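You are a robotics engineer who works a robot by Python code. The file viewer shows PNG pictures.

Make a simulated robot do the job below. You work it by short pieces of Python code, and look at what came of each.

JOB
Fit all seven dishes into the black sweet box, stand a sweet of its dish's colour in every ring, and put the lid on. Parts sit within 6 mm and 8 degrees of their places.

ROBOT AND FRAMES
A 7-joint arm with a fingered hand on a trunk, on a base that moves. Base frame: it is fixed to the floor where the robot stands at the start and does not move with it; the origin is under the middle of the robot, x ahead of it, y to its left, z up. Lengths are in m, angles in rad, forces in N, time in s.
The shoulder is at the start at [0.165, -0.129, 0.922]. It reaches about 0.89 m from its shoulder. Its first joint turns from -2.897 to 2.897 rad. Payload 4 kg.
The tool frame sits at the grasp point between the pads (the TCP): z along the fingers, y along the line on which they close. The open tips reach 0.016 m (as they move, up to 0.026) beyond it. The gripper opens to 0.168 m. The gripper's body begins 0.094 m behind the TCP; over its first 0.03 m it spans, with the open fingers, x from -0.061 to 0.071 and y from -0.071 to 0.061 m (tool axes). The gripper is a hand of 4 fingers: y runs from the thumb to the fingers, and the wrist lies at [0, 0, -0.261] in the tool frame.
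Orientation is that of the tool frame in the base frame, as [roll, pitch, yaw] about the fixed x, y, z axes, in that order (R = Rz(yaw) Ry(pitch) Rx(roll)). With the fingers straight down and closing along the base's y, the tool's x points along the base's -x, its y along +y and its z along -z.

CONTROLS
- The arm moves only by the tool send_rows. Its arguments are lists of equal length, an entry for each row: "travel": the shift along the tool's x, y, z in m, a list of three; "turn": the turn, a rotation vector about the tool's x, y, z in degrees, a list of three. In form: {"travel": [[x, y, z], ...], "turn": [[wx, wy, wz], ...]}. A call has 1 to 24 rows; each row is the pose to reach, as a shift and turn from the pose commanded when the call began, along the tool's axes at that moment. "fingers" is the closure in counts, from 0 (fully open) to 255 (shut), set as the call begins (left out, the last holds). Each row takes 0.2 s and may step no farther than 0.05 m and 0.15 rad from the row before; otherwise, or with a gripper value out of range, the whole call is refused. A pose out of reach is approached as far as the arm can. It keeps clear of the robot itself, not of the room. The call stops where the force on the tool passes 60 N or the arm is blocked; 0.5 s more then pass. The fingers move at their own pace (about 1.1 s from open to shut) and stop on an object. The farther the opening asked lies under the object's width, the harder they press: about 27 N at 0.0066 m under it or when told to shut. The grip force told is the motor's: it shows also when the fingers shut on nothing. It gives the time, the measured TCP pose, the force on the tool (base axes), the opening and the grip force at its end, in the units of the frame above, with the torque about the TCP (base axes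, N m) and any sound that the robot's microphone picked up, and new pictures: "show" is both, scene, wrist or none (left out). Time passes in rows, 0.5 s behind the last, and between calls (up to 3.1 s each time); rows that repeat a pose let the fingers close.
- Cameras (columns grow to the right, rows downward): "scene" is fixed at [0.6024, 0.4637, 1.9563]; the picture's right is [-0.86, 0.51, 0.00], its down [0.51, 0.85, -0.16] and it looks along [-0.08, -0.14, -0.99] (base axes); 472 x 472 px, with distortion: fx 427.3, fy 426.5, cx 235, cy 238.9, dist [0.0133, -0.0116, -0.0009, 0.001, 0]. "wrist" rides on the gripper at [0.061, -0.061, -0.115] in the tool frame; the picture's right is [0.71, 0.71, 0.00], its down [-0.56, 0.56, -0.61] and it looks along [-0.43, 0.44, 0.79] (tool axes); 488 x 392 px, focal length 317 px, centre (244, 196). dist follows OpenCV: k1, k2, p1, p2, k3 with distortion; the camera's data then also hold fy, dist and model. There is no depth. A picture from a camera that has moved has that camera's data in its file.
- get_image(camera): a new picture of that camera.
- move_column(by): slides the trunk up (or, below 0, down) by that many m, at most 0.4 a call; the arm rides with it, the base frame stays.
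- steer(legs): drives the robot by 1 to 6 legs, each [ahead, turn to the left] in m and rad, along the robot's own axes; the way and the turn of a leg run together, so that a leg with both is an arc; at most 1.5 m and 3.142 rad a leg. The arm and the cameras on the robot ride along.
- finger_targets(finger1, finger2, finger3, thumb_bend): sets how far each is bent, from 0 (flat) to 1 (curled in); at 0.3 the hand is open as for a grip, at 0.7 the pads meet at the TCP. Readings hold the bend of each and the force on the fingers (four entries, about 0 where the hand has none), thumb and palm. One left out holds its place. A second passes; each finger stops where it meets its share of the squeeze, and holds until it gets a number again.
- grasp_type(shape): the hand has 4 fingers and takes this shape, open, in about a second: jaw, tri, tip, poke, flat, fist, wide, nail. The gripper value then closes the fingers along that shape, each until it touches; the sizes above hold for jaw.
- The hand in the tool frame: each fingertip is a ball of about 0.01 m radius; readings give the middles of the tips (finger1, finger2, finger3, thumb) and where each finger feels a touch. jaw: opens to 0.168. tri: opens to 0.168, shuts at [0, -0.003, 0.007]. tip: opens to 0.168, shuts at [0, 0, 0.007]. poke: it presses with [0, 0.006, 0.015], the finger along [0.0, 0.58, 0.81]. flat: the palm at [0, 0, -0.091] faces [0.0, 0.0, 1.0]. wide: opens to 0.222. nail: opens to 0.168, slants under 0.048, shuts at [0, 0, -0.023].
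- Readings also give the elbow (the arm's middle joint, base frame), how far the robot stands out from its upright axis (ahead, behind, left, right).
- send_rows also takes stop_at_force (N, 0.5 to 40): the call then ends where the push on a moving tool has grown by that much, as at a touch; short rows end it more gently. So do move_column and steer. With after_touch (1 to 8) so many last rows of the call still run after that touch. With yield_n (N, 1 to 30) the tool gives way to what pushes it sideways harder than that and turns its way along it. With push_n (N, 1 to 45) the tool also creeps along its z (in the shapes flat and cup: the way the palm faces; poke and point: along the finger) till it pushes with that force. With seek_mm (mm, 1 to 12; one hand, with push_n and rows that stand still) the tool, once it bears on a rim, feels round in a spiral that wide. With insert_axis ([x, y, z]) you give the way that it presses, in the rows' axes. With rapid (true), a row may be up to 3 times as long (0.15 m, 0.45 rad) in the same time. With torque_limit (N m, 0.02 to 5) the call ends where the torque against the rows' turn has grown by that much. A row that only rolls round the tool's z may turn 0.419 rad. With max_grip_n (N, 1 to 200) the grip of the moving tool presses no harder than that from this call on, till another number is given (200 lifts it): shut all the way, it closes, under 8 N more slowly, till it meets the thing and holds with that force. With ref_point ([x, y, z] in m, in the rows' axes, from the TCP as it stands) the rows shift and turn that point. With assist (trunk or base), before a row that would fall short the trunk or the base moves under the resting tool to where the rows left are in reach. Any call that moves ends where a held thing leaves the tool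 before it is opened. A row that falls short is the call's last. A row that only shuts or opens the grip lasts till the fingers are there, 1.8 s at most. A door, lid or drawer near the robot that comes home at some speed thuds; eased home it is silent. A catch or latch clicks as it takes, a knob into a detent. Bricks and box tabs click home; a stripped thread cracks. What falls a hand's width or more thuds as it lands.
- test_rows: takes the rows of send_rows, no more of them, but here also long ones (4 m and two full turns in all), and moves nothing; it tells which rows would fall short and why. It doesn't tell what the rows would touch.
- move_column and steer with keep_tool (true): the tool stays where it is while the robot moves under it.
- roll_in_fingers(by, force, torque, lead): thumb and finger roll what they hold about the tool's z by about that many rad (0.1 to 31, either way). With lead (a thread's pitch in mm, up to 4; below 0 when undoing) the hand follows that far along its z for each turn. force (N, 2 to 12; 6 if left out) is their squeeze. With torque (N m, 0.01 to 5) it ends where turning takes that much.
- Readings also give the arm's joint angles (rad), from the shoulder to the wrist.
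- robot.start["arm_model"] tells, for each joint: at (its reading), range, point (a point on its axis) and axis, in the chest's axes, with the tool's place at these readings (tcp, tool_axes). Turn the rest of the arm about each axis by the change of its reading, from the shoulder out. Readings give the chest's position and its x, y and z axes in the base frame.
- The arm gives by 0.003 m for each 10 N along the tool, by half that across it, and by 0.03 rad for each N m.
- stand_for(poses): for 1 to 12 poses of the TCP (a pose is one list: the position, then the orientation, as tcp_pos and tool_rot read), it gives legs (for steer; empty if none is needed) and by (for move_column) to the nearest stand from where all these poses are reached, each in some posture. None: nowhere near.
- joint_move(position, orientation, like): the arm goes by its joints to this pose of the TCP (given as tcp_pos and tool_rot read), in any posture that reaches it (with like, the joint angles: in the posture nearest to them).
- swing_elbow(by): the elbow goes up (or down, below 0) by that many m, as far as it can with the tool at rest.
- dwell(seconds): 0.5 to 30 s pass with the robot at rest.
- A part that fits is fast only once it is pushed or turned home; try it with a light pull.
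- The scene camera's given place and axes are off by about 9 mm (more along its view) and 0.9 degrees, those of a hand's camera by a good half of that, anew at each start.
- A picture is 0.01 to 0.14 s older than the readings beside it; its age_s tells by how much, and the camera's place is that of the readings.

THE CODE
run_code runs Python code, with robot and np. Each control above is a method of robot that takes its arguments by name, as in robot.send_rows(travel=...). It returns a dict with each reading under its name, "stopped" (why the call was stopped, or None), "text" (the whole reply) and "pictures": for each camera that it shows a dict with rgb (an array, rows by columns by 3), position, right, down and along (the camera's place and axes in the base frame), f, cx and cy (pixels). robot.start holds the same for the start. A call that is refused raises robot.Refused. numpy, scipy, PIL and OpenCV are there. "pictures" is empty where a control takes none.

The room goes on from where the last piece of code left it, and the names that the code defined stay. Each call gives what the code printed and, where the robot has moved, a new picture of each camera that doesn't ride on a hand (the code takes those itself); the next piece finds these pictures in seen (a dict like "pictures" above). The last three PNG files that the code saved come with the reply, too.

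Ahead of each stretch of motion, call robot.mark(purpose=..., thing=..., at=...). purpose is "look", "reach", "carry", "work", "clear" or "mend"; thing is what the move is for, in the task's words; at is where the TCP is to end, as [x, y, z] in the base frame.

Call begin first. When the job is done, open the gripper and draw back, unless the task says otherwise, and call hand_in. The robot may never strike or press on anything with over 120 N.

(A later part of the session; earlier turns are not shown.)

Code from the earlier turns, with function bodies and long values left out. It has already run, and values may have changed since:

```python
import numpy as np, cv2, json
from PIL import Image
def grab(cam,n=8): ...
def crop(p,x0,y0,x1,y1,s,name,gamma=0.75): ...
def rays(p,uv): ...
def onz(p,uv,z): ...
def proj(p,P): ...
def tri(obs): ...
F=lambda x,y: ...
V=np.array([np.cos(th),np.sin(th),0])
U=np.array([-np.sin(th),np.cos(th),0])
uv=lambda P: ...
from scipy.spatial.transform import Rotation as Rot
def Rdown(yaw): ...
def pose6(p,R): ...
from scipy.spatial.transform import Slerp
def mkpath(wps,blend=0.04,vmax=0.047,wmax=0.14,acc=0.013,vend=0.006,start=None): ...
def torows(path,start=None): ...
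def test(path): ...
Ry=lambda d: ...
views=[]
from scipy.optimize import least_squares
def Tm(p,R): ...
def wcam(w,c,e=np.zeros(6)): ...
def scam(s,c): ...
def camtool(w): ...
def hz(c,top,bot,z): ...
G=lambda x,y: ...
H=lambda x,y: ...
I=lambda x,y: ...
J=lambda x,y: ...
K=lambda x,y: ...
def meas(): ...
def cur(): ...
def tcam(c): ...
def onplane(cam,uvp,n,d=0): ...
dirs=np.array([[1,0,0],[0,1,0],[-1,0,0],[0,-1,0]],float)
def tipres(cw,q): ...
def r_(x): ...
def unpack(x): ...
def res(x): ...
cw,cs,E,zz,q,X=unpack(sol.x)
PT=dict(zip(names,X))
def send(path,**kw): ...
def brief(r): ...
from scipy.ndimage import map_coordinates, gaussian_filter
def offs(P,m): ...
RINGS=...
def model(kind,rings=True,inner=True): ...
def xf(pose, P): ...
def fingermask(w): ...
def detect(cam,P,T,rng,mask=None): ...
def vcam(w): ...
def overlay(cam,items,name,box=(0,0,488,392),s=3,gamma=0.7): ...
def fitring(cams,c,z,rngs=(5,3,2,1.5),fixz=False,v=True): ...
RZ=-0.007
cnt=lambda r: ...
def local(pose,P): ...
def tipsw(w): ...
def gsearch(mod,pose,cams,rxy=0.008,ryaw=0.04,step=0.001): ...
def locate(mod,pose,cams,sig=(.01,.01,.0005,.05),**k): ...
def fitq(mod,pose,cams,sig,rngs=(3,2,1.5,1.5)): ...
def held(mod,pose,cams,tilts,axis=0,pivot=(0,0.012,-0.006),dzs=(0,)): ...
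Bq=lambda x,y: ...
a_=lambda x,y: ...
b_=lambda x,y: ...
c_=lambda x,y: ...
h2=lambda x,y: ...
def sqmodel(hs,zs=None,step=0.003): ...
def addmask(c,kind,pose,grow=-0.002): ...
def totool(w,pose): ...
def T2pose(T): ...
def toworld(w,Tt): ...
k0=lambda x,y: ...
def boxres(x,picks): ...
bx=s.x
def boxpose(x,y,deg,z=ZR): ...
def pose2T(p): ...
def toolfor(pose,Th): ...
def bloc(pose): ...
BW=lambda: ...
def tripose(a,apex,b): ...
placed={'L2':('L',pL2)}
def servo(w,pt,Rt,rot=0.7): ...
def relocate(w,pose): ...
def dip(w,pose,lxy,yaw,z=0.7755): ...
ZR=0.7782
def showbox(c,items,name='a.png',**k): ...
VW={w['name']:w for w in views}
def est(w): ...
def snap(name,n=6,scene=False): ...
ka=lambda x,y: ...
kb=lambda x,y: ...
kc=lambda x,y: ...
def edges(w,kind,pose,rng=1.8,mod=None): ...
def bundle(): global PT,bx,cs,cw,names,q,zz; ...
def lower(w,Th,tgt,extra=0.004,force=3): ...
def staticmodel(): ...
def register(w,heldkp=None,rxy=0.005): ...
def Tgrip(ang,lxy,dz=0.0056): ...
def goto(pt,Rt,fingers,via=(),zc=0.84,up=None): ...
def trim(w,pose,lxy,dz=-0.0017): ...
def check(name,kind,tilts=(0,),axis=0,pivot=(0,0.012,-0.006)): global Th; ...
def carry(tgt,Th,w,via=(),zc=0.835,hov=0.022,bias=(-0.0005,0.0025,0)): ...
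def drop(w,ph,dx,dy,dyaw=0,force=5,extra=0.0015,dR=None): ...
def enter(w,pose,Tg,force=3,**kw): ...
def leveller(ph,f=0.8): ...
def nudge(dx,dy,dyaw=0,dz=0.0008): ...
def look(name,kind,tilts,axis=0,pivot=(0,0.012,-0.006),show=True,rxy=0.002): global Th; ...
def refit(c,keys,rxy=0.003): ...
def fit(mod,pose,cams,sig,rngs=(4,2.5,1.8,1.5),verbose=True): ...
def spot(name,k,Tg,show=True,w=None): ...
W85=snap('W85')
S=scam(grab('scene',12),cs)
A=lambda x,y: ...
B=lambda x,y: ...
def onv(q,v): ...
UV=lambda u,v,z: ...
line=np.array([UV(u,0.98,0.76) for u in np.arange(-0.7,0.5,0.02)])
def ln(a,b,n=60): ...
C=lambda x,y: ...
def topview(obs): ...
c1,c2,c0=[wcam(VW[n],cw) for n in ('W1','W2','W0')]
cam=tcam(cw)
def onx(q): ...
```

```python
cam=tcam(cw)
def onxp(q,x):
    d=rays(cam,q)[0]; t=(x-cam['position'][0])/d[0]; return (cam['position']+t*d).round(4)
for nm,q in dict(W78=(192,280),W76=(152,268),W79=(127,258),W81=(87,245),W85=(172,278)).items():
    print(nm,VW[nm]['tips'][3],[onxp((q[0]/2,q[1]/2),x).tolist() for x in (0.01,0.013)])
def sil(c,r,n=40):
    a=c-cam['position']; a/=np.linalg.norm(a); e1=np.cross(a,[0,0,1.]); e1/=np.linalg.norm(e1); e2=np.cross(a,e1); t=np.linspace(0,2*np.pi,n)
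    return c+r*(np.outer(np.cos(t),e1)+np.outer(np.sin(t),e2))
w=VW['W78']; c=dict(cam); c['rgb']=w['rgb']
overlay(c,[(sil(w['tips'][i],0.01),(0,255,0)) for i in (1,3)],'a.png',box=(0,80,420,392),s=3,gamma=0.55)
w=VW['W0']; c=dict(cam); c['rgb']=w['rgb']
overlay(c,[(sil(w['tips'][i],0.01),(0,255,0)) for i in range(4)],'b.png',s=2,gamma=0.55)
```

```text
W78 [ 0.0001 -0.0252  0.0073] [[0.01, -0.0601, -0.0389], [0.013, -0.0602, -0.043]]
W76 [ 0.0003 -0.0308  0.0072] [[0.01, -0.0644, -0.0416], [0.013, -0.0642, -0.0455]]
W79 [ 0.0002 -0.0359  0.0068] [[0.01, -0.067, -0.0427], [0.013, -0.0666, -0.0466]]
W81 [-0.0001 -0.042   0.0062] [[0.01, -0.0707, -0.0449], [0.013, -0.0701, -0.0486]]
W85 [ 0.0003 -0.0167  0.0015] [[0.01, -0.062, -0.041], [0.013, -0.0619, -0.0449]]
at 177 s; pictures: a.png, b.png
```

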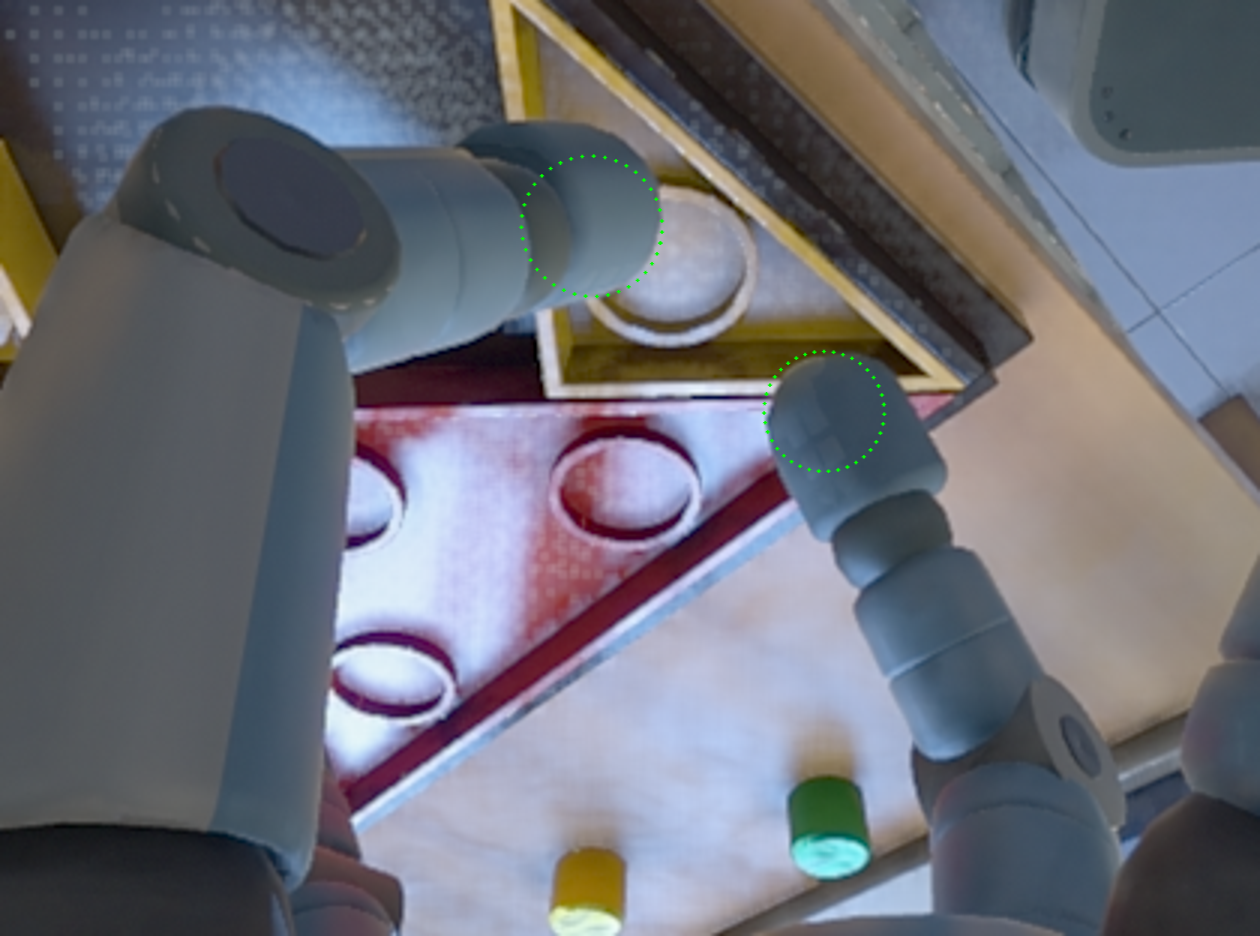

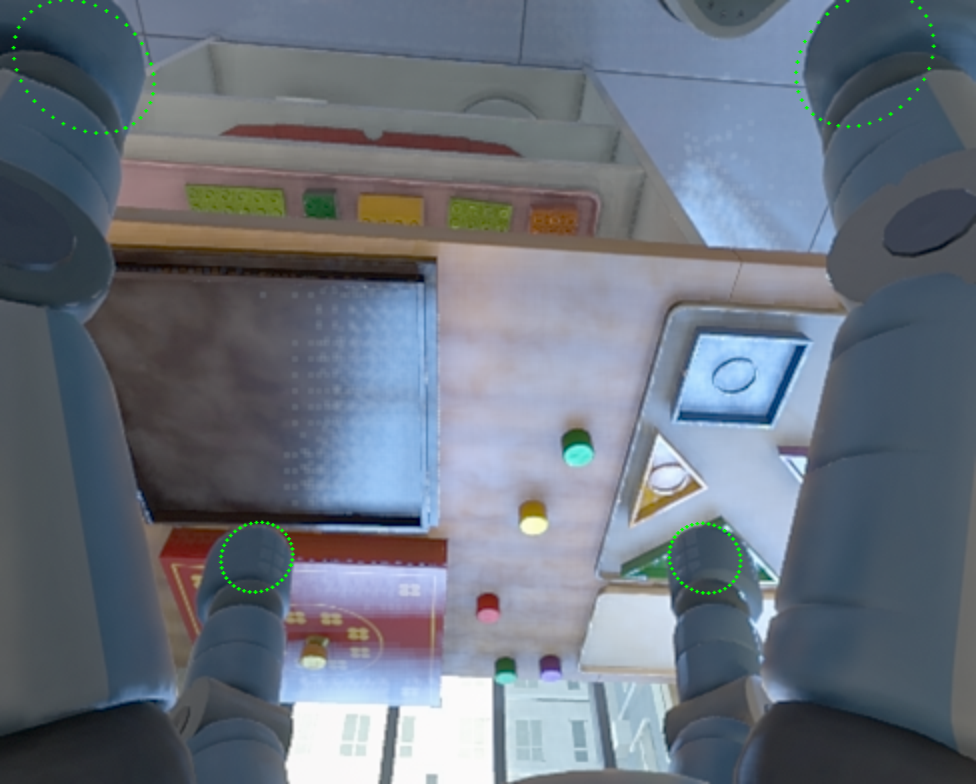

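```python
placed['Q']=('Q',boxpose(-0.0012,-0.0597,45))
c=register(W85,rxy=0.003); refit(c,['Q'],rxy=0.001)
RG={}
for k,(kd,p_) in placed.items():
    for i,q in enumerate(RINGS[kd]): RG[k+'_%d'%i]=xf(p_,[q])[0]
def wallpts():
    out=[]
    for k,(kd,p_) in placed.items():
        P,_,tag=model(kd,rings=False); W=xf(p_,P); W[:,2]=0.0122; out.append(W)
    return np.concatenate(out)
WP=wallpts()
def hmin(k,ang,r,others=()):
    c_=RG[k]; t=np.linspace(0,6.28,60)
    O=[WP[np.linalg.norm(WP[:,:2]-c_[:2],axis=1)<0.07]]+[np.c_[RG[j][0]+0.017*np.cos(t),RG[j][1]+0.017*np.sin(t),0*t+0.005] for j in RG]+[np.c_[RG[j][0]+0.013*np.cos(t),RG[j][1]+0.013*np.sin(t),0*t+0.020] for j in others]
    O=np.concatenate(O); res=[]
    for s in (1,-1):
        d=s*np.array([np.cos(np.radians(ang)),np.sin(np.radians(ang)),0]); ax=d*0.59+[0,0,0.81]
        for h in np.arange(0.012,0.035,0.0002):
            b=np.r_[c_[:2],h]+d*r; tt=np.clip((O-b)@ax,0,0.06); 
            if np.linalg.norm(O-b-np.outer(tt,ax),axis=1).min()>0.0103: break
        res.append(h)
    return max(res)
angs=np.arange(0,180,15)
print('      ',angs)
for k in RG:
    print(k,local(bx[:4],RG[k])[:2].round(3),[int(round(1000*hmin(k,a,0.0245,[j for j in RG if j!=k]))) for a in angs],'alone',[int(round(1000*hmin(k,a,0.0245))) for a in angs])
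```

```text
register [ 0.9  2.8 -0.1  1.8 -0.  -0.3] 1288
fit [ 0.6541 -0.037   0.7782] yaw -2.58 tilt [] n 247 med 0.15
Q [ -1.5 -59.9   2.9  45. ]
       [  0  15  30  45  60  75  90 105 120 135 150 165]
L2_0 [0.    0.048] [21, 20, 17, 13, 19, 21, 21, 20, 17, 13, 19, 21] alone [21, 20, 17, 13, 19, 21, 21, 20, 17, 13, 19, 21]
L2_1 [0.047 0.095] [22, 23, 23, 23, 23, 22, 21, 20, 17, 12, 12, 17] alone [22, 23, 23, 23, 23, 22, 21, 20, 17, 12, 12, 17]
L2_2 [-0.047  0.095] [22, 23, 23, 23, 23, 22, 21, 12, 12, 13, 19, 21] alone [22, 23, 23, 23, 23, 22, 21, 12, 12, 13, 19, 21]
L1_0 [-0.047 -0.002] [21, 20, 17, 12, 19, 21, 21, 20, 17, 13, 19, 21] alone [21, 20, 17, 12, 19, 21, 21, 20, 17, 13, 19, 21]
L1_1 [-0.094  0.045] [21, 20, 17, 12, 12, 17, 22, 23, 23, 23, 23, 22] alone [21, 20, 17, 12, 12, 17, 22, 23, 23, 23, 23, 22]
L1_2 [-0.094 -0.049] [21, 12, 12, 12, 19, 21, 22, 23, 23, 23, 23, 22] alone [21, 12, 12, 12, 19, 21, 22, 23, 23, 23, 23, 22]
P_0 [0.089 0.057] [15, 12, 21, 23, 23, 23, 23, 23, 23, 22, 22, 21] alone [15, 12, 21, 23, 23, 23, 23, 23, 23, 22, 22, 21]
P_1 [0.089 0.001] [15, 12, 21, 23, 23, 23, 22, 23, 23, 22, 22, 21] alone [15, 12, 21, 23, 23, 23, 22, 23, 23, 22, 22, 21]
M_0 [ 0.095 -0.064] [30, 28, 16, 20, 22, 23, 23, 23, 23, 23, 24, 29] alone [21, 15, 12, 20, 22, 23, 23, 23, 23, 23, 22, 23]
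M_1 [ 0.065 -0.094] [30, 28, 23, 23, 23, 23, 23, 23, 22, 19, 24, 29] alone [22, 23, 23, 23, 23, 23, 23, 23, 22, 19, 14, 18]
S2_0 [0.036 0.002] [23, 23, 23, 22, 23, 23, 23, 23, 23, 23, 23, 23] alone [23, 23, 23, 22, 23, 23, 23, 23, 23, 23, 23, 23]
S1_0 [-0.061 -0.096] [23, 23, 23, 23, 23, 23, 23, 23, 23, 22, 23, 23] alone [23, 23, 23, 23, 23, 23, 23, 23, 23, 22, 23, 23]
Q_0 [-0.001 -0.06 ] [12, 12, 12, 12, 12, 12, 12, 12, 12, 12, 12, 12] alone [12, 12, 12, 12, 12, 12, 12, 12, 12, 12, 12, 12]
at 177 s; pictures: none, as the robot has not moved
```

```python
ZT=0.7493; ZF=0.766
pg=np.r_[PT['sg1'][:2],PT['sg1'][2]-0.0025+0.007]
robot.mark(purpose='reach',thing='green sweet',at=pg.tolist())
path=goto(pg+[0,0,0.022],Ry(150),None,zc=0.825)
r=send(path,fingers=cnt(0.031),max_grip_n=5)
print(r['fingertips'])
W86=snap('W86'); c=vcam(W86); q=proj(c,PT['sg1'])[0]; print(q)
overlay(c,[([PT['sg1']],(255,0,0))],'a.png',s=2)
x0,y0=int(q[0])-60,int(q[1])-60; crop(c,x0,y0,x0+120,y0+120,8,'b.png')
```

```text
11 every row is in reach
fingertips at the last pose, as now bent (base frame): [[0.492, 0.1, 0.806], [0.531, 0.216, 0.792]
t 179.3 stop  | tcp [0.5536, 0.2043, 0.7974] yaw 149.74 z [-0.0058  0.0011] F [0.0, -0.3, 0.2] w 0.0432 g 0.0 ff [0.0, 0.1, 0.1, 0.0, 0.1]
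[[0.1238, 0.0007, -0.0128], [-0.0004, 0.0311, 0.0057], [-0.124, 0.0001, -0.0117], [0.0002, -0.0298, 0.0072]]
W86 [0.5539 0.2037 0.7974] minus cmd [ 0.0015 -0.0014  0.0015]
[241.3098 168.0271]
at 179 s; pictures: scene, a.png, b.png
```

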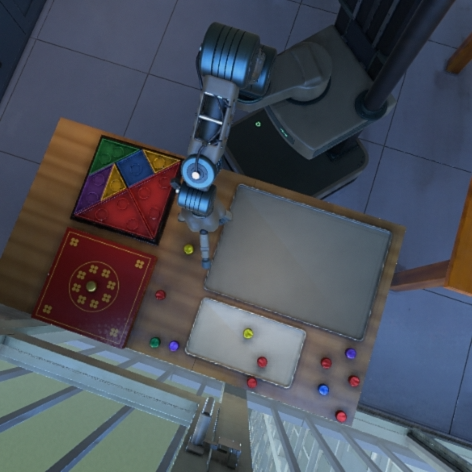

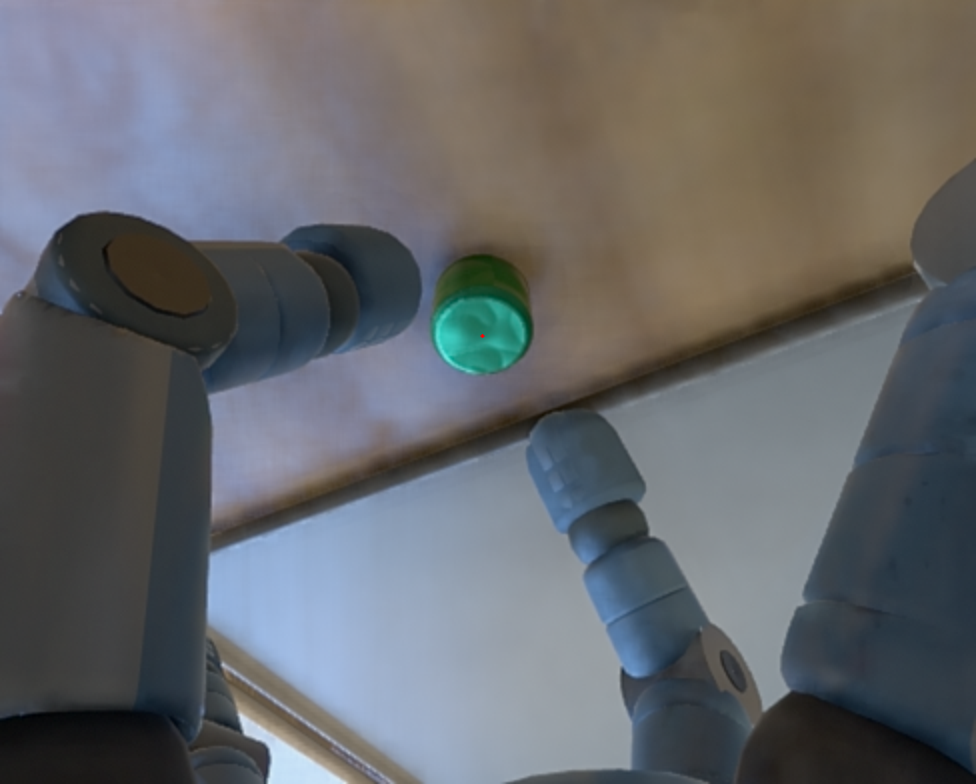

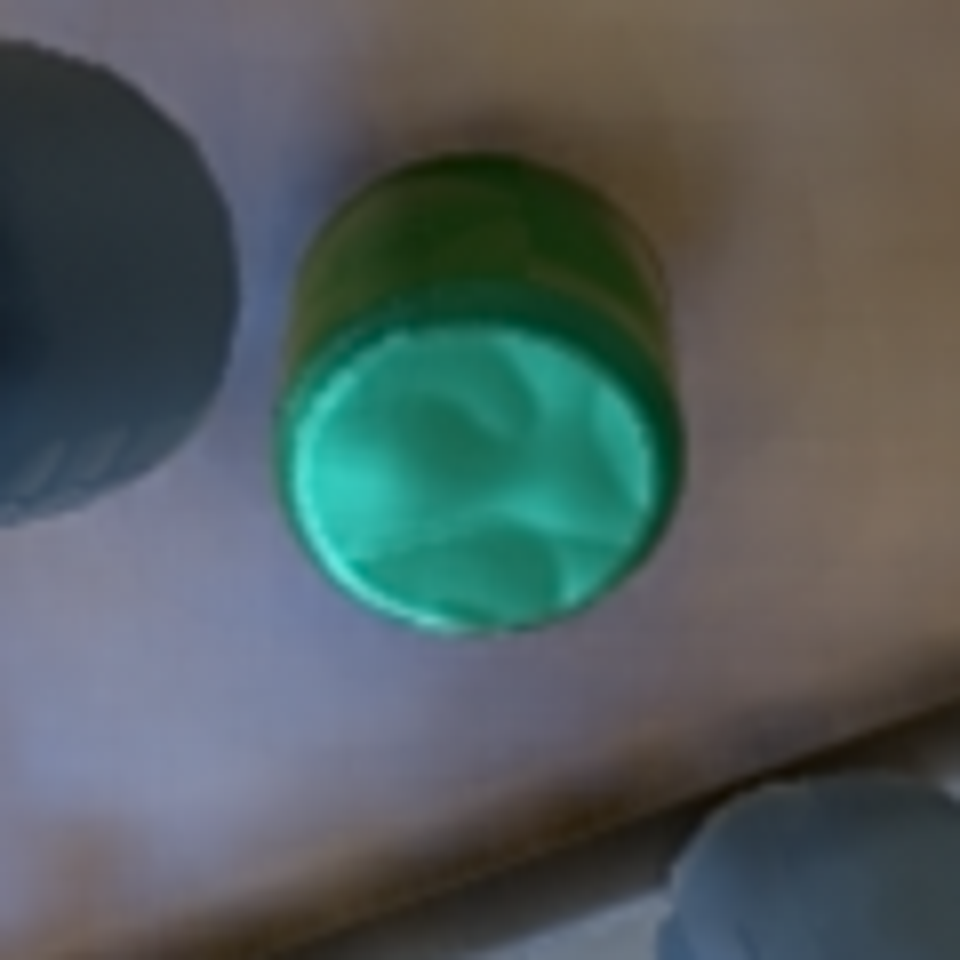

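```python
from scipy.spatial import ConvexHull
SR,SH,SF=0.013,0.020,0.002
def swpts(top,ax=(0,0,1),R=None,H=None):
    R=R or SR; H=H or SH; ax=np.array(ax,float); ax/=np.linalg.norm(ax); e1=np.cross(ax,[1,0.1,0]); e1/=np.linalg.norm(e1); e2=np.cross(ax,e1)
    t=np.arange(0,2*np.pi,np.pi/60); Cc=np.outer(np.cos(t),e1)+np.outer(np.sin(t),e2); a=np.radians([0,22,45,68,90])
    prof=[(R-SF+SF*np.cos(x),-SF+SF*np.sin(x)) for x in a]+[(R-SF+SF*np.cos(x),-H+SF-SF*np.sin(x)) for x in a]
    return np.concatenate([top+Cc*r_+ax*z for r_,z in prof])
def outline(c,P,n=90):
    q=proj(c,P); h=q[ConvexHull(q).vertices]; h=np.r_[h,h[:1]]; s=np.r_[0,np.cumsum(np.linalg.norm(np.diff(h,axis=0),axis=1))]
    at=lambda x:np.c_[np.interp(x%s[-1],s,h[:,0]),np.interp(x%s[-1],s,h[:,1])]
    x=np.arange(n)*s[-1]/n; Q=at(x); T=at(x+1.5)-at(x-1.5); T/=np.linalg.norm(T,axis=1,keepdims=True); return Q,np.c_[T[:,1],-T[:,0]]
def edges2(c,Q,N,rng):
    if 'ch' not in c:
        a=gaussian_filter(c['rgb']+6.,(0.5,0.5,0)); L=np.log(a); c['ch']=np.concatenate([L-L.mean(2,keepdims=True),0.35*L.mean(2,keepdims=True)],2)
    img=c['ch']; s=np.arange(-rng-0.75,rng+0.76,0.125); T=np.c_[-N[:,1],N[:,0]]; prof=0
    for o in (-1,0,1):
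        X=Q[:,None]+N[:,None]*s[None,:,None]+T[:,None]*o
        prof=prof+np.stack([map_coordinates(img[...,k],[X[...,1]-0.5,X[...,0]-0.5],order=1,mode='nearest') for k in range(4)],-1)/3
    gr=np.linalg.norm(prof[:,12:]-prof[:,:-12],axis=2); ss=s[6:-6]; k=(gr*(1-0.2*(ss/rng)**2)).argmax(1); gm=gr[np.arange(len(k)),k]
    ok=(k>0)&(k<len(ss)-1)&(gm>0.05)
    if c.get('mask') is not None: ok&=c['mask'][np.clip(Q[:,1].astype(int),0,391),np.clip(Q[:,0].astype(int),0,487)]==0
    return Q+N*ss[k][:,None],ok,gm
def fmask(w,rad=0.0108):
    m=np.zeros((392,488),np.uint8); cam=tcam(cw); g=np.array(list(np.ndindex(12,24)))*[np.pi/11,np.pi/12]; Sp=np.c_[np.sin(g[:,0])*np.cos(g[:,1]),np.sin(g[:,0])*np.sin(g[:,1]),np.cos(g[:,0])]
    for i,t in enumerate(w['tips']):
        d=dirs[i]; r_=t@d; kn=d*(0.060+(r_-0.025)*0.55 if r_<0.045 else 0.071+(r_-0.045)*0.15)+[0,0,-0.043]; base=d*0.047+[0,0,-0.095]
        for a,ra,b,rb in [(t,rad,kn,0.013),(kn,0.015,base,0.017)]:
            P=np.r_[a+Sp*ra,b+Sp*rb]; P=P[(P-cam['position'])@cam['along']>0.012]
            if len(P)>3: cv2.fillConvexPoly(m,cv2.convexHull(proj(cam,P).clip(-4000,4000).astype(np.int32)),1)
    return m
def swfit(c,top,sig=(.01,.01,1e-4),ax=(0,0,1),tsig=1e-4,free=False,rngs=(5,3,2,1.5),basis=np.eye(3),v=True):
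    ax=np.array(ax,float); x=np.zeros(7); sg=np.r_[sig,tsig,tsig,[0.003 if free else 1e-6]*2]
    mk=lambda x:swpts(top+basis@x[:3],Rot.from_rotvec(basis@[x[3],x[4],0]).apply(ax),SR+x[5],SH+x[6])
    for rng in rngs:
        Q,N=outline(c,mk(x)); q,ok,gm=edges2(c,Q,N,rng)
        def f(x):
            d=((proj(c,mk(x))@N[ok].T).max(0)-(q[ok]*N[ok]).sum(1))/0.5
            return np.r_[np.sign(d)*np.sqrt(np.log1p(d*d)),2*x/sg]
        s=least_squares(f,x,x_scale=np.minimum(sg,[.001]*3+[.02]*2+[.001]*2),diff_step=None); x=s.x
    t_=top+basis@x[:3]; a_=Rot.from_rotvec(basis@[x[3],x[4],0]).apply(ax)
    if v: print('sweet',t_,'shift',(x[:3]*1000).round(1),'tilt',np.degrees(x[3:5]).round(1),'R,H',(1000*(x[5:]+[SR,SH])).round(2) if free else '','n',ok.sum(),'med %.2f'%(np.median(abs(s.fun[:-7]))*0.5))
    c['last']=(outline(c,mk(x))[0],q[ok]); return t_,a_
def swshow(c,name='a.png',half=70,s=6,items=()):
    Q,q=c['last']; m=Q.mean(0).astype(int); x0,y0=max(0,min(488-2*half,m[0]-half)),max(0,min(392-2*half,m[1]-half))
    overlay(c,list(items),name,box=(x0,y0,x0+2*half,y0+2*half),s=s,gamma=0.65); a=np.array(Image.open(name))
    for P,col in ((Q,(255,255,255)),(q,(255,0,255))):
        for p_ in (P-[x0,y0])*s: cv2.circle(a,(int(p_[0]*8-4),int(p_[1]*8-4)),10,col,-1,cv2.LINE_AA,3)
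    Image.fromarray(a).save(name)
c=vcam(W86); c['mask']=fmask(W86)
t_,_=swfit(c,np.r_[PT['sg1'][:2],0.7694],free=True); swshow(c)
print('tips',tipsw(W86)[[1,3]])
```

```text
sweet [0.5528 0.2054 0.7694] shift [0.4 0.4 0. ] tilt [-0. -0.] R,H [13.02 22.61] n 81 med 0.13
tips [[0.5272 0.2197 0.7919]
 [0.5795 0.1885 0.7901]]
at 179 s; pictures: a.png
```

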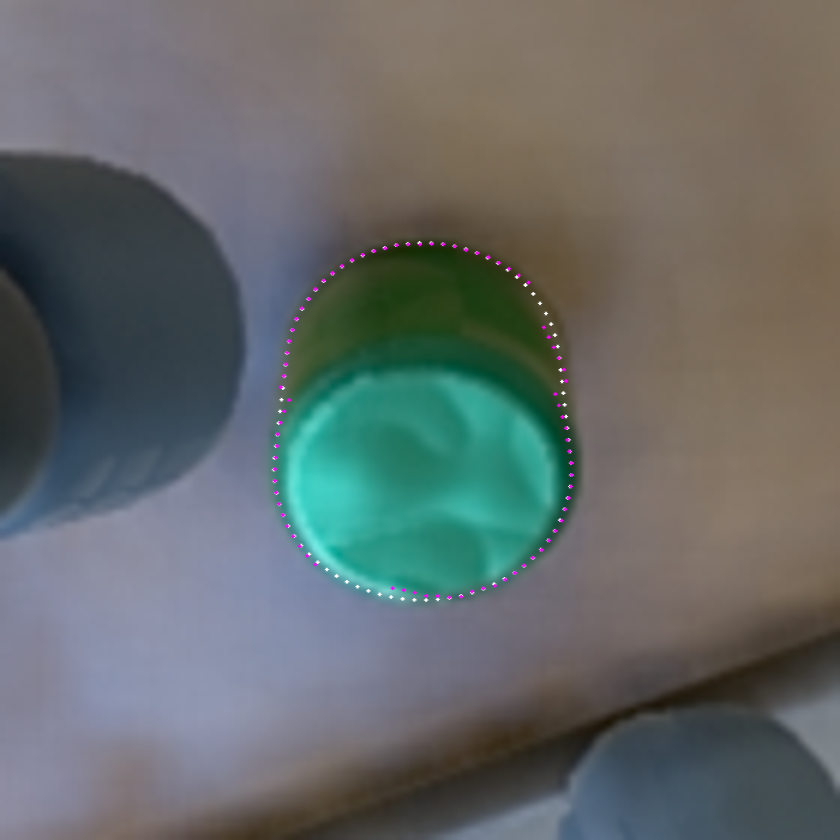

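```python
SH=0.022
def tipmid(w): return w['tips'][[1,3]].mean(0)
def down(w,pt,Rt,fr=(0.15,0.45,0.75,0.93,1.0),rot=0.8,**kw):
    pc,Rc=servo(w,pt,Rt,rot=rot); p0,R0=cur(); sl=Slerp([0,1],Rot.from_matrix([R0,Rc]))
    ax=np.array([0,0,-1.]); H=(pc-p0)@ax; lat=(pc-p0)-H*ax
    return send([(p0+lat*min(1,(i+1)/2)+ax*H*f,sl(min(1,(i+1)/2)).as_matrix()) for i,f in enumerate(fr)],**kw)
t_,_=swfit(c,np.r_[PT['sg1'][:2],ZT+SH]); PT['sg1']=t_
r=down(W86,np.r_[t_[:2],ZT+0.018+0.007],Ry(150))
W87=snap('W87'); c=vcam(W87); c['mask']=fmask(W87); t_,_=swfit(c,t_); swshow(c)
print('in tool',(t_-W87['tp'])@W87['tR'],W87['tips'][[1,3]])
```

```text
sweet [0.553  0.2042 0.7713] shift [ 0.7 -0.9 -0. ] tilt [ 0. -0.] R,H  n 77 med 0.14
t 180.6 stop  | tcp [0.551, 0.2034, 0.7742] yaw 150.14 z [ 0.0036 -0.0009] F [-0.9, -0.3, -0.2] w 0.0432 g 0.0 ff [0.1, 0.0, 0.0, 0.0, 0.0]
W87 [0.5507 0.203  0.7738] minus cmd [-0.0008 -0.0027  0.0011]
sweet [0.5527 0.2037 0.7713] shift [-0.4 -0.6 -0. ] tilt [-0.  0.] R,H  n 81 med 0.22
in tool [-0.0016 -0.0013  0.0026] [[-0.0004  0.0311  0.0057]
 [ 0.0002 -0.0298  0.0072]]
at 181 s; pictures: scene, a.png
```

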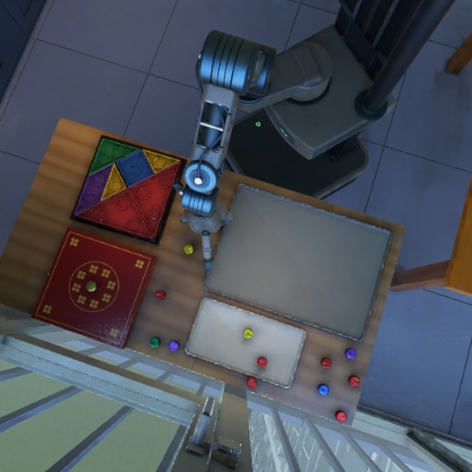

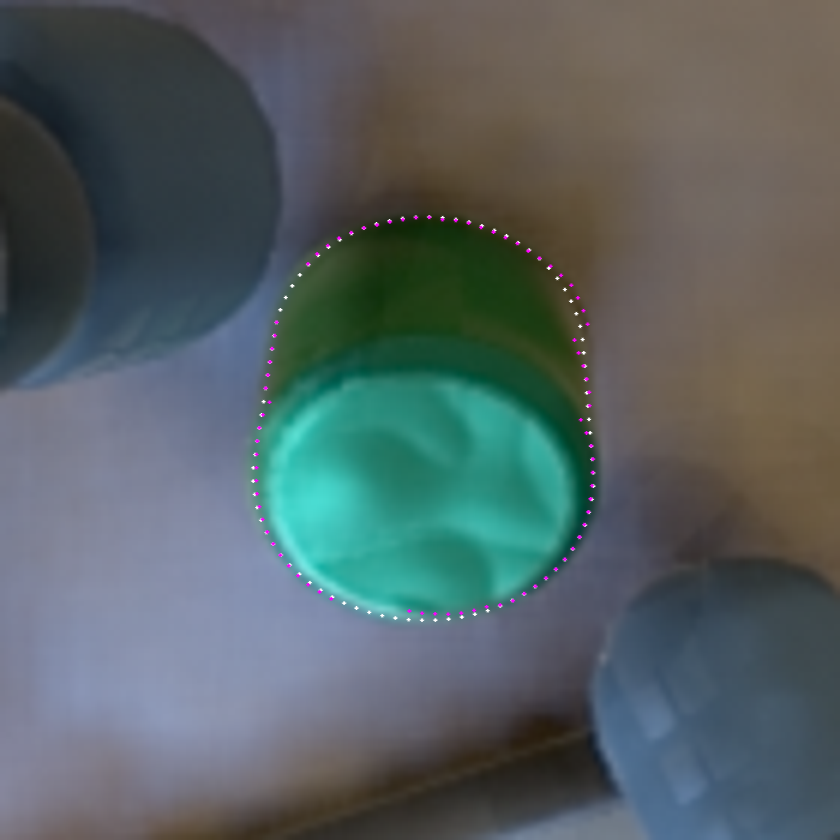

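```python
p,R=cur(); d=R@np.array([-0.0014,-0.0014,0])
r=send([(p+d,R)]*4,fingers=255,max_grip_n=5)
print(r['fingertips'])
def inhand(name,guess=(0,0,0.003),ax=None,show=True,tsig=0.03):
    w=snap(name); c=vcam(w); c['mask']=fmask(w,0.0104); g=np.array(guess,float); g[1]=tipmid(w)[1]+ (0 if ax is None else 0)
    a0=np.array([0,0,1.]) if ax is None else ax
    t_,a_=swfit(c,w['tp']+w['tR']@g,sig=(.004,.0006,.003),ax=a0,tsig=tsig,basis=w['tR'],rngs=(4,2.5,1.5,1.5))
    if show: swshow(c)
    tt=(t_-w['tp'])@w['tR']; at=a_@w['tR']; print('top in tool',tt.round(4),'bottom',(tt-at*SH).round(4),'tips',w['tips'][[1,3]].tolist()); return w,tt,at
W88,tt,at=inhand('W88')
```

```text
t 181.9 stop  | tcp [0.5528, 0.2046, 0.7736] yaw 150.14 z [ 0.0036 -0.0009] F [0.8, 0.3, -0.5] w 0.0231 g 5.2 ff [0.0, 2.9, 0.0, 0.0, 2.8]
   mean force [0.19, 0.04, 0.32]
   touch [None, [0.0003, 0.0147, 0.0067], None, [-0.0005, -0.0112, 0.0071]]
[[0.1228, -0.0006, -0.0118], [0.0003, 0.0227, 0.0074], [-0.1228, 0.0008, -0.0117], [-0.0005, -0.0193, 0.007]]
W88 [0.5534 0.2036 0.7735] minus cmd [-0.0001 -0.0026  0.0007]
sweet [0.5516 0.2047 0.7698] shift [-0.1  0.4  0.6] tilt [-0.1 -0.7] R,H  n 52 med 0.25
top in tool [-0.0001  0.0021  0.0036] bottom [-0.0004  0.0022  0.0256] tips [[0.0003, 0.0227, 0.0074], [-0.0005, -0.0193, 0.007]]
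at 182 s; pictures: scene, a.png
```

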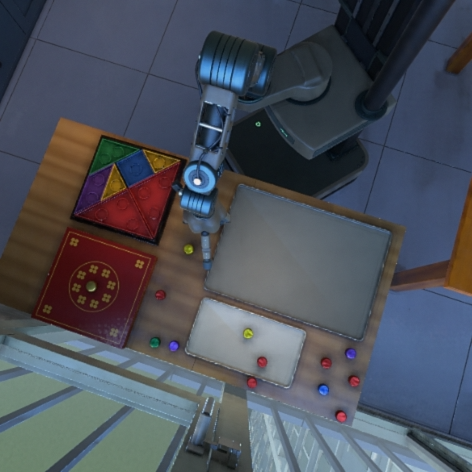

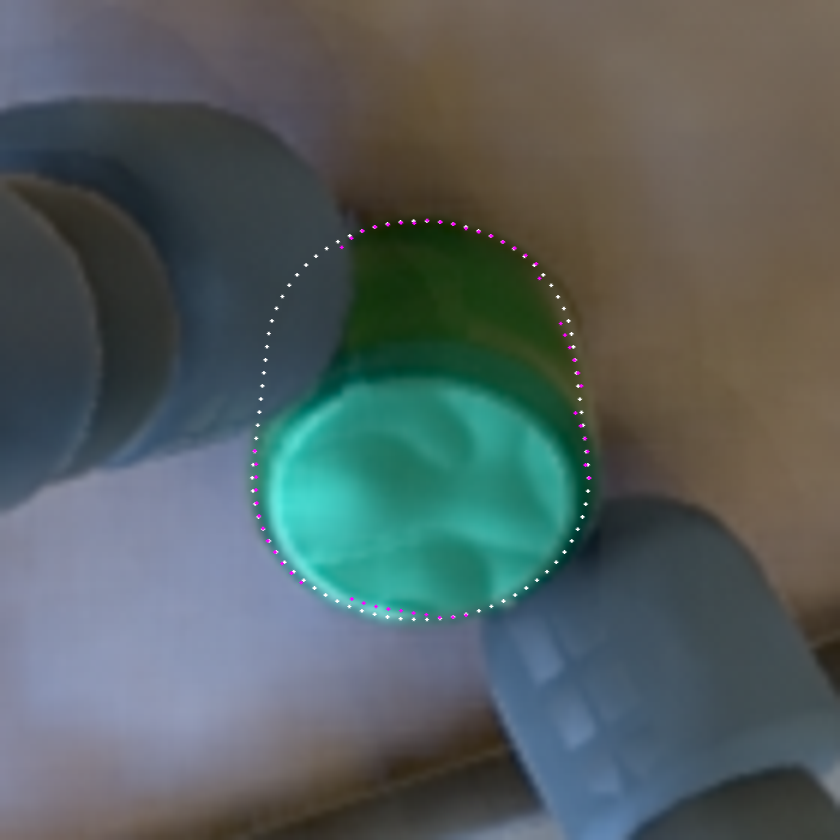

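```python
def hop(pt,Rt,zc=0.835,via=(),first=0.02,vend=0.005,acc=0.013):
    """lift, travel, come down to pt"""
    p,R=cur(); d=pt[:2]-p[:2]; dn=d/np.linalg.norm(d)
    pts=[np.r_[p[:2]+dn*0.004,zc]]+[np.r_[v,zc] for v in via]+[np.r_[pt[:2]-dn*0.003,zc]]
    rv=Rot.from_matrix(Rt@R.T).as_rotvec(); L=np.r_[0,np.cumsum([np.linalg.norm(pts[i+1]-pts[i]) for i in range(len(pts)-1)])]
    wps=[(q_,Rot.from_rotvec(rv*l/L[-1]).as_matrix()@R) for q_,l in zip(pts,L)]+[(pt,Rt)]
    path=mkpath(wps,blend=[min(0.035,(zc-p[2])*0.5)]+[0.12]*len(via)+[min(0.035,(zc-pt[2])*0.6)],acc=acc,vend=vend,vmax=0.048)
    t=robot.test_rows(**torows(path))['text']; print(len(path),'rows',t[:30]); assert t.startswith('every'),t; return path
def ringlook(name,k,bt,show=True,rxy=0.004):
    """where the held sweet's bottom (bt, tool frame) is against ring k"""
    w=snap(name); w.pop('E',None); c=vcam(w); m=fmask(w)
    top=bt-w['tR'].T@[0,0,-SH]; hull=cv2.convexHull(proj(c,swpts(w['tp']+w['tR']@top,R=0.0137,H=0.023)).astype(np.int32)); cv2.fillConvexPoly(m,hull,1)
    for P in done.values(): cv2.fillConvexPoly(m,cv2.convexHull(proj(c,swpts(np.r_[P[:2],ZF+SH],R=0.015)).clip(-4000,4000).astype(np.int32)),1)
    global fingermask
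    fm0=fingermask; fingermask=lambda w_:m
    try: c=register(w,rxy=rxy)
    finally: fingermask=fm0
    pe,Re=est(w); b=pe+Re@bt; x=fitring([c],RG[k],ZR+RZ,rngs=(2,1.5,1.5),fixz=True)
    print('ring vs model',((x[:2]-RG[k][:2])*1000).round(1),'| ring - sweet',((RG[k][:2]-b[:2])*1000).round(1),'bottom over floor %.1f'%((b[2]-ZF)*1000))
    if show:
        Q,N=outline(c,swpts(b+[0,0,SH])); c['last']=(Q,Q[:0]); t=np.arange(0,6.28,0.12); circ=lambda p_,r_,z:np.c_[p_[0]+r_*np.cos(t),p_[1]+r_*np.sin(t),0*t+z]
        swshow(c,half=100,s=5,items=[(xf(p_,model(kd)[0]),(0,255,255)) for kd,p_ in placed.values()]+[(circ(b,0.013,ZR+RZ),(255,255,0))])
    return w,b,x
done={}
bt=np.array([-0.0004,0.0019,0.025]); Rt=Ry(150)
pt=np.r_[RG['M_1'][:2],ZF+0.0095]-Rt@bt
robot.mark(purpose='carry',thing='green sweet',at=(pt-[0,0,0.0095]).tolist())
r=send(hop(pt+[-0.0009,-0.0012,-0.001],Rt,zc=0.84))
W89,b,x=ringlook('W89','M_1',bt)
```

```text
13 rows every row is in reach
fingerti
t 184.9 stop  | tcp [0.6763, -0.1141, 0.7981] yaw 149.97 z [0.0015 0.0014] F [0.7, -0.5, -0.2] w 0.0232 g 5.0 ff [0.0, 4.5, 0.0, 0.0, 4.4]
   touch [None, [0.0, 0.0145, 0.0062], None, [0.0, -0.0113, 0.0064]]
W89 [ 0.676  -0.1143  0.7984] minus cmd [ 0.0011 -0.0026 -0.0011]
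register [-0.3  3.5  0.4  2.9  1.1  3.2] 1460
ring vs model [-0.4 -0.1] | ring - sweet [0.1 0.3] bottom over floor 7.8
at 185 s; pictures: scene, a.png
```

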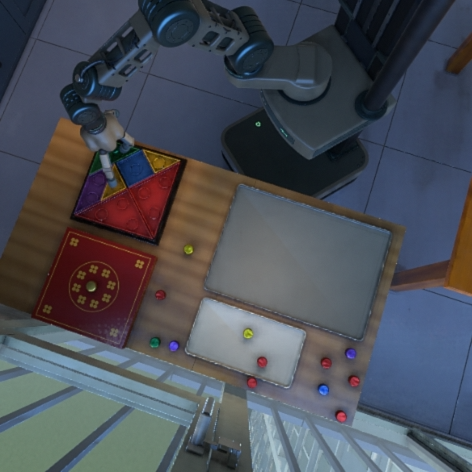

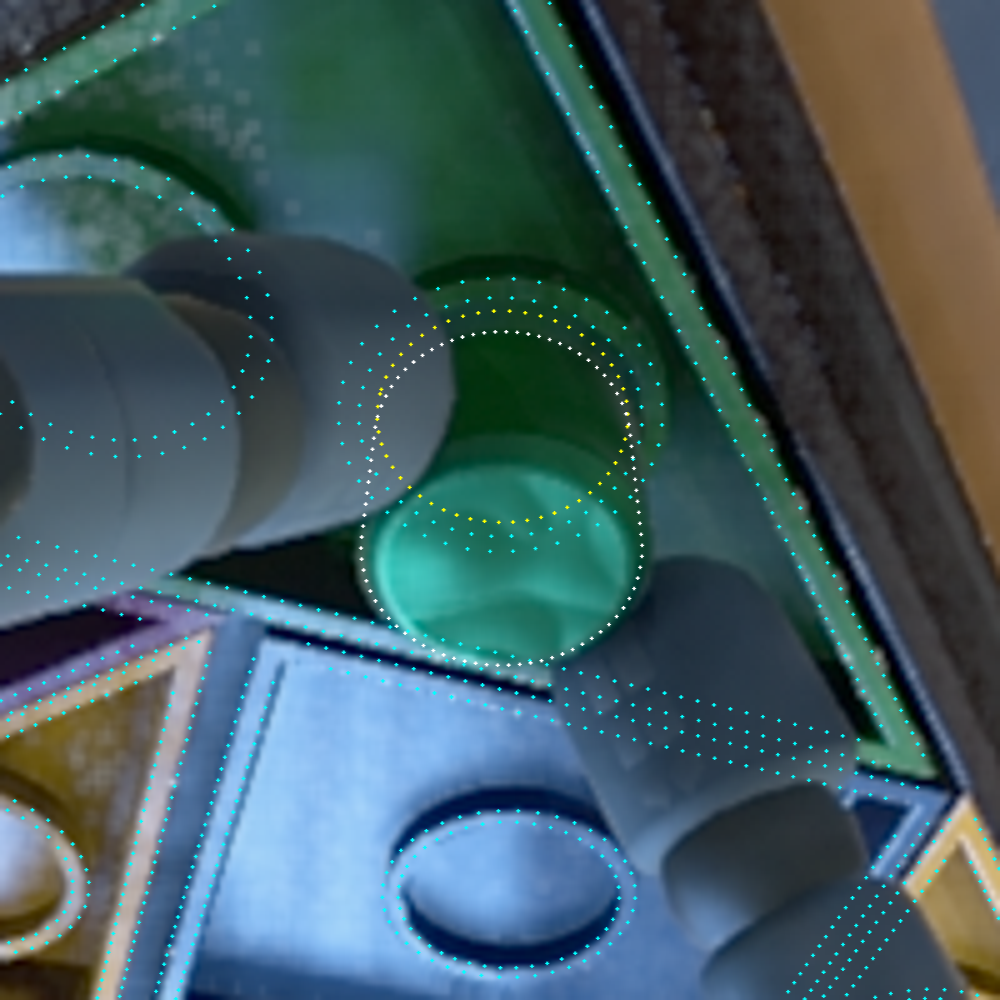

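```python
def sink(k,b,extra=0.0015,force=2.5,gain=1.0,depth=None):
    p,R=cur(); d=np.r_[(RG[k][:2]-b[:2])*gain,0]; H=(b[2]-ZF if depth is None else depth)+extra
    ds=[0.0005]+list(np.linspace(0.0005,H,int(np.ceil(H/0.0028))+1)[1:])
    return send([(p+d-[0,0,x],R) for x in ds],stop_at_force=force)
r=sink('M_1',b)
W90,b,x=ringlook('W90','M_1',bt)
```

```text
t 186.3 stop  | tcp [0.675, -0.1115, 0.7902] yaw 149.97 z [ 0.0005 -0.0003] F [0.5, 0.5, -0.5] w 0.0232 g 5.1 ff [0.1, 4.5, 0.0, 0.0, 4.6]
   touch [None, [0.0006, 0.0152, 0.0066], None, [-0.0001, -0.0111, 0.0052]]
W90 [ 0.6751 -0.1129  0.7896] minus cmd [-0.     -0.0015 -0.0006]
register [ 0.1  3.1 -0.   2.6  1.   3.1] 1337
ring vs model [-0.5 -0.1] | ring - sweet [ 0.7 -0.7] bottom over floor -1.4
at 186 s; pictures: scene, a.png
```

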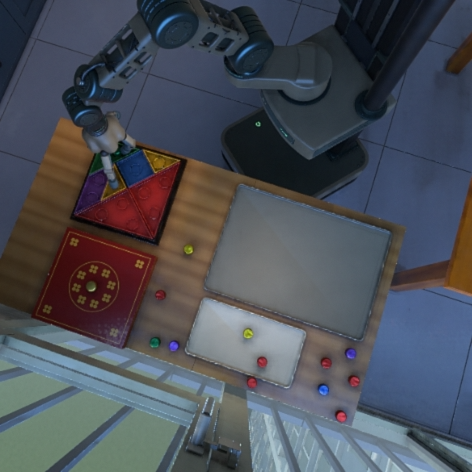

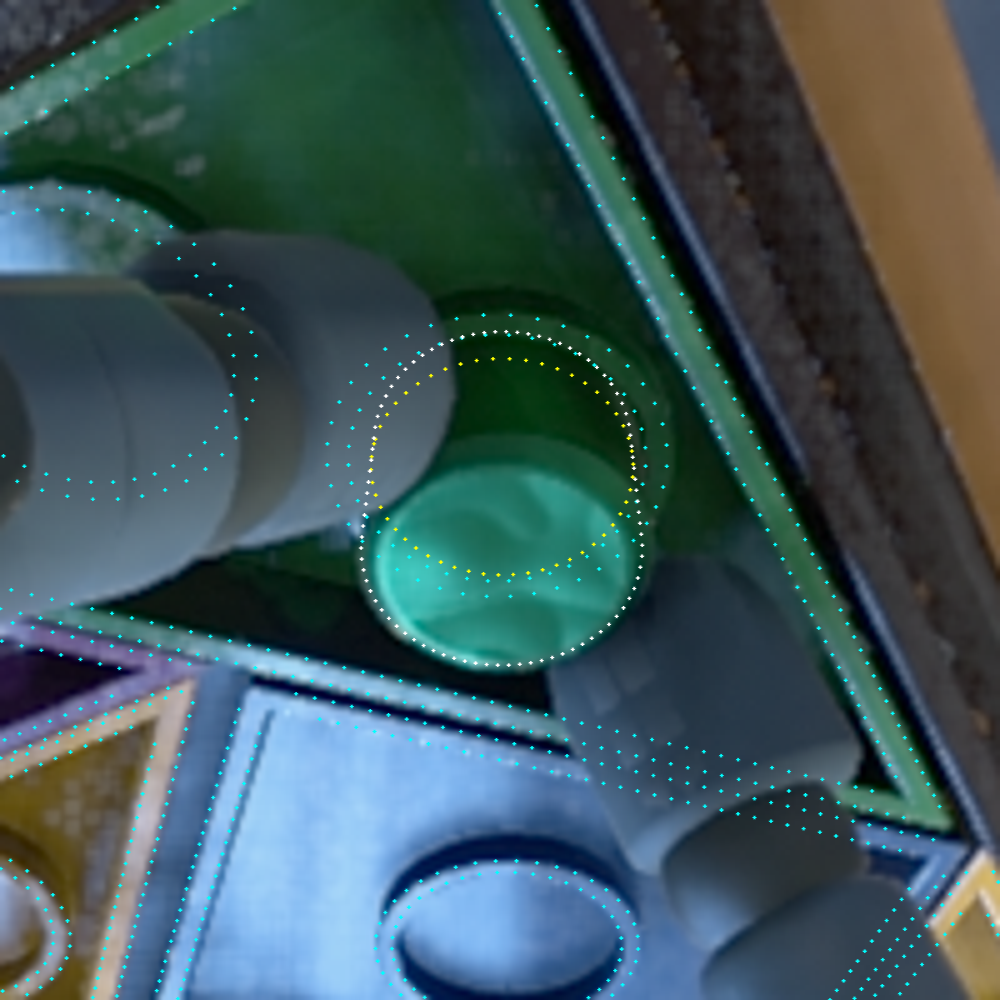

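```python
p,R=cur()
robot.mark(purpose='clear',thing='green sweet',at=(p+[0,0,0.03]).tolist())
r=send([(p,R)]*2,fingers=cnt(0.026)); print(r['fingertips'])
def seated(name,k,w=None,show=True):
    w=w or snap(name); w.pop('E',None); m=fmask(w); c=vcam(w)
    for P in list(done.values())+[RG[k]]: cv2.fillConvexPoly(m,cv2.convexHull(proj(c,swpts(np.r_[P[:2],ZF+SH],R=0.015)).clip(-4000,4000).astype(np.int32)),1)
    global fingermask
    fm0=fingermask; fingermask=lambda w_:m
    try: c=register(w,rxy=0.004)
    finally: fingermask=fm0
    c['mask']=fmask(w); t_,a_=swfit(c,np.r_[RG[k][:2],ZF+SH],sig=(.003,.003,.0005),tsig=1e-4,rngs=(4,2.5,1.5))
    if show: swshow(c,half=80,s=6,items=[(xf(p_,model(kd)[0]),(0,255,255)) for kd,p_ in placed.values()])
    return w
W91=seated('W91','M_1')
```

```text
t 187.8 stop  | tcp [0.675, -0.1116, 0.7904] yaw 149.85 z [0.0014 0.0015] F [0.2, -0.6, -0.3] w 0.0329 g 0.0 ff [0.1, 0.0, 0.0, 0.0, 0.1]
   mean force [-0.08, -0.05, -0.04]
[[0.1232, -0.0004, -0.0119], [-0.0002, 0.0264, 0.0067], [-0.1229, -0.0004, -0.0119], [0.0007, -0.0251, 0.0069]]
W91 [ 0.6751 -0.113   0.7899] minus cmd [-0.     -0.0016 -0.0003]
register [-0.3  3.6 -0.5  2.7  1.1  2.8] 1406
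sweet [ 0.6737 -0.1085  0.7879] shift [-0.8  0.6 -0.1] tilt [0. 0.] R,H  n 68 med 0.27
at 188 s; pictures: scene, a.png
```

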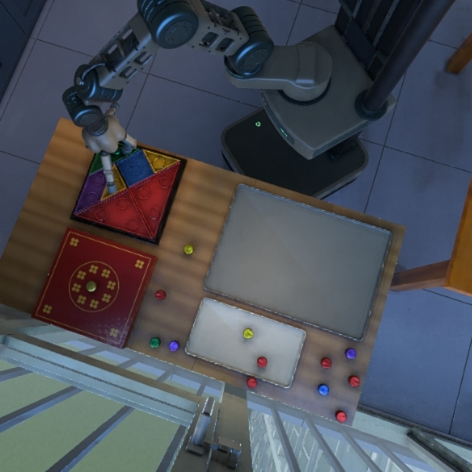

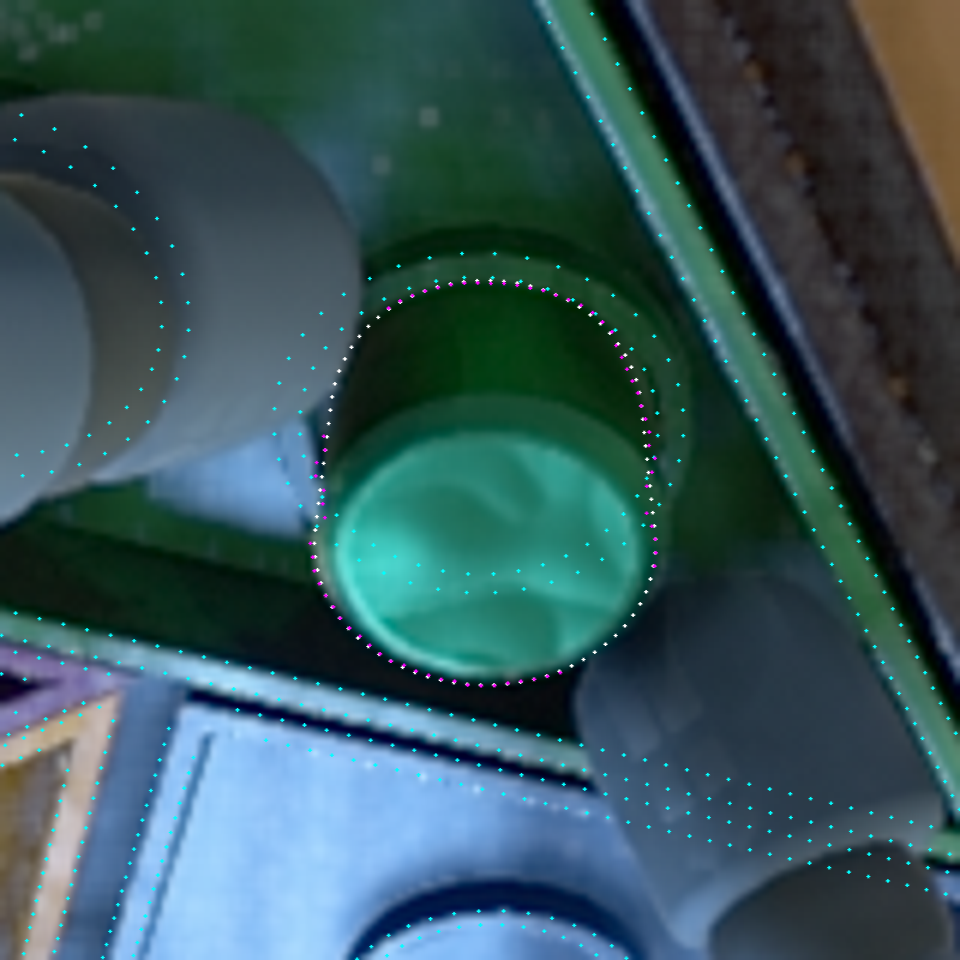

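```python
done['M_1']=RG['M_1']
def seeS(name,key,z0,show=True,rngs=(8,5,3,2,1.5),f='a.png'):
    w=snap(name); c=vcam(w); c['mask']=fmask(w); t_,_=swfit(c,np.r_[PT[key][:2],z0+SH],rngs=rngs); PT[key]=t_
    if show: swshow(c,f)
    print('in tool',((t_-w['tp'])@w['tR']).round(4)); return w
def reachS(name,key,Rt,z0=None,h=0.0185,zc=0.84,via=(),fingers=None,thing='sweet',hov=0.02):
    z0=z0 or ZT; pg=np.r_[PT[key][:2],z0+h]-Rt@[0,0,0.007]
    robot.mark(purpose='reach',thing=thing,at=pg.tolist())
    kw={} if fingers is None else dict(fingers=fingers)
    send(hop(pg+[0,0,hov],Rt,zc=zc,via=via,vend=0.007),**kw)
    return seeS(name,key,z0)
def downS(name,w,key,Rt,z0=None,h=0.0185,fingers=cnt(0.029)):
    z0=z0 or ZT; kw={} if fingers is None else dict(fingers=fingers)
    down(w,np.r_[PT[key][:2],z0+h]-Rt@[0,0,0.007],Rt,**kw); return seeS(name,key,z0,rngs=(4,2.5,1.5,1.5))
def closeS(name,w,key,z0=None,h=0.0185):
    z0=z0 or ZT; p,R=cur(); d=np.r_[PT[key][:2],z0+h]-(w['tp']+w['tR']@np.r_[tipmid(w)[:2],0.007]); print('trim',(d*1000).round(1)); assert abs(d).max()<0.005
    d[:2]*=0.8; r=send([(p+d,R)]*4,fingers=255,max_grip_n=5)
    return inhand(name)
Rt=Ry(135)
W92=reachS('W92','sy1',Rt,h=0.019,thing='yellow sweet')
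```

```text
13 rows every row is in reach
fingerti
t 190.8 stop  | tcp [0.6373, 0.2428, 0.7968] yaw 134.95 z [-0.0018  0.0018] F [-0.4, 0.3, -0.5] w 0.0329 g 0.1 ff [0.0, 0.0, 0.0, 0.0, 0.0]
W92 [0.6373 0.2427 0.7969] minus cmd [-0.0006 -0.0008  0.0016]
sweet [0.6375 0.2427 0.7713] shift [-0.4 -0.8 -0. ] tilt [-0.  0.] R,H  n 72 med 0.14
in tool [-0.0001 -0.0002  0.0256]
at 191 s; pictures: scene, a.png
```

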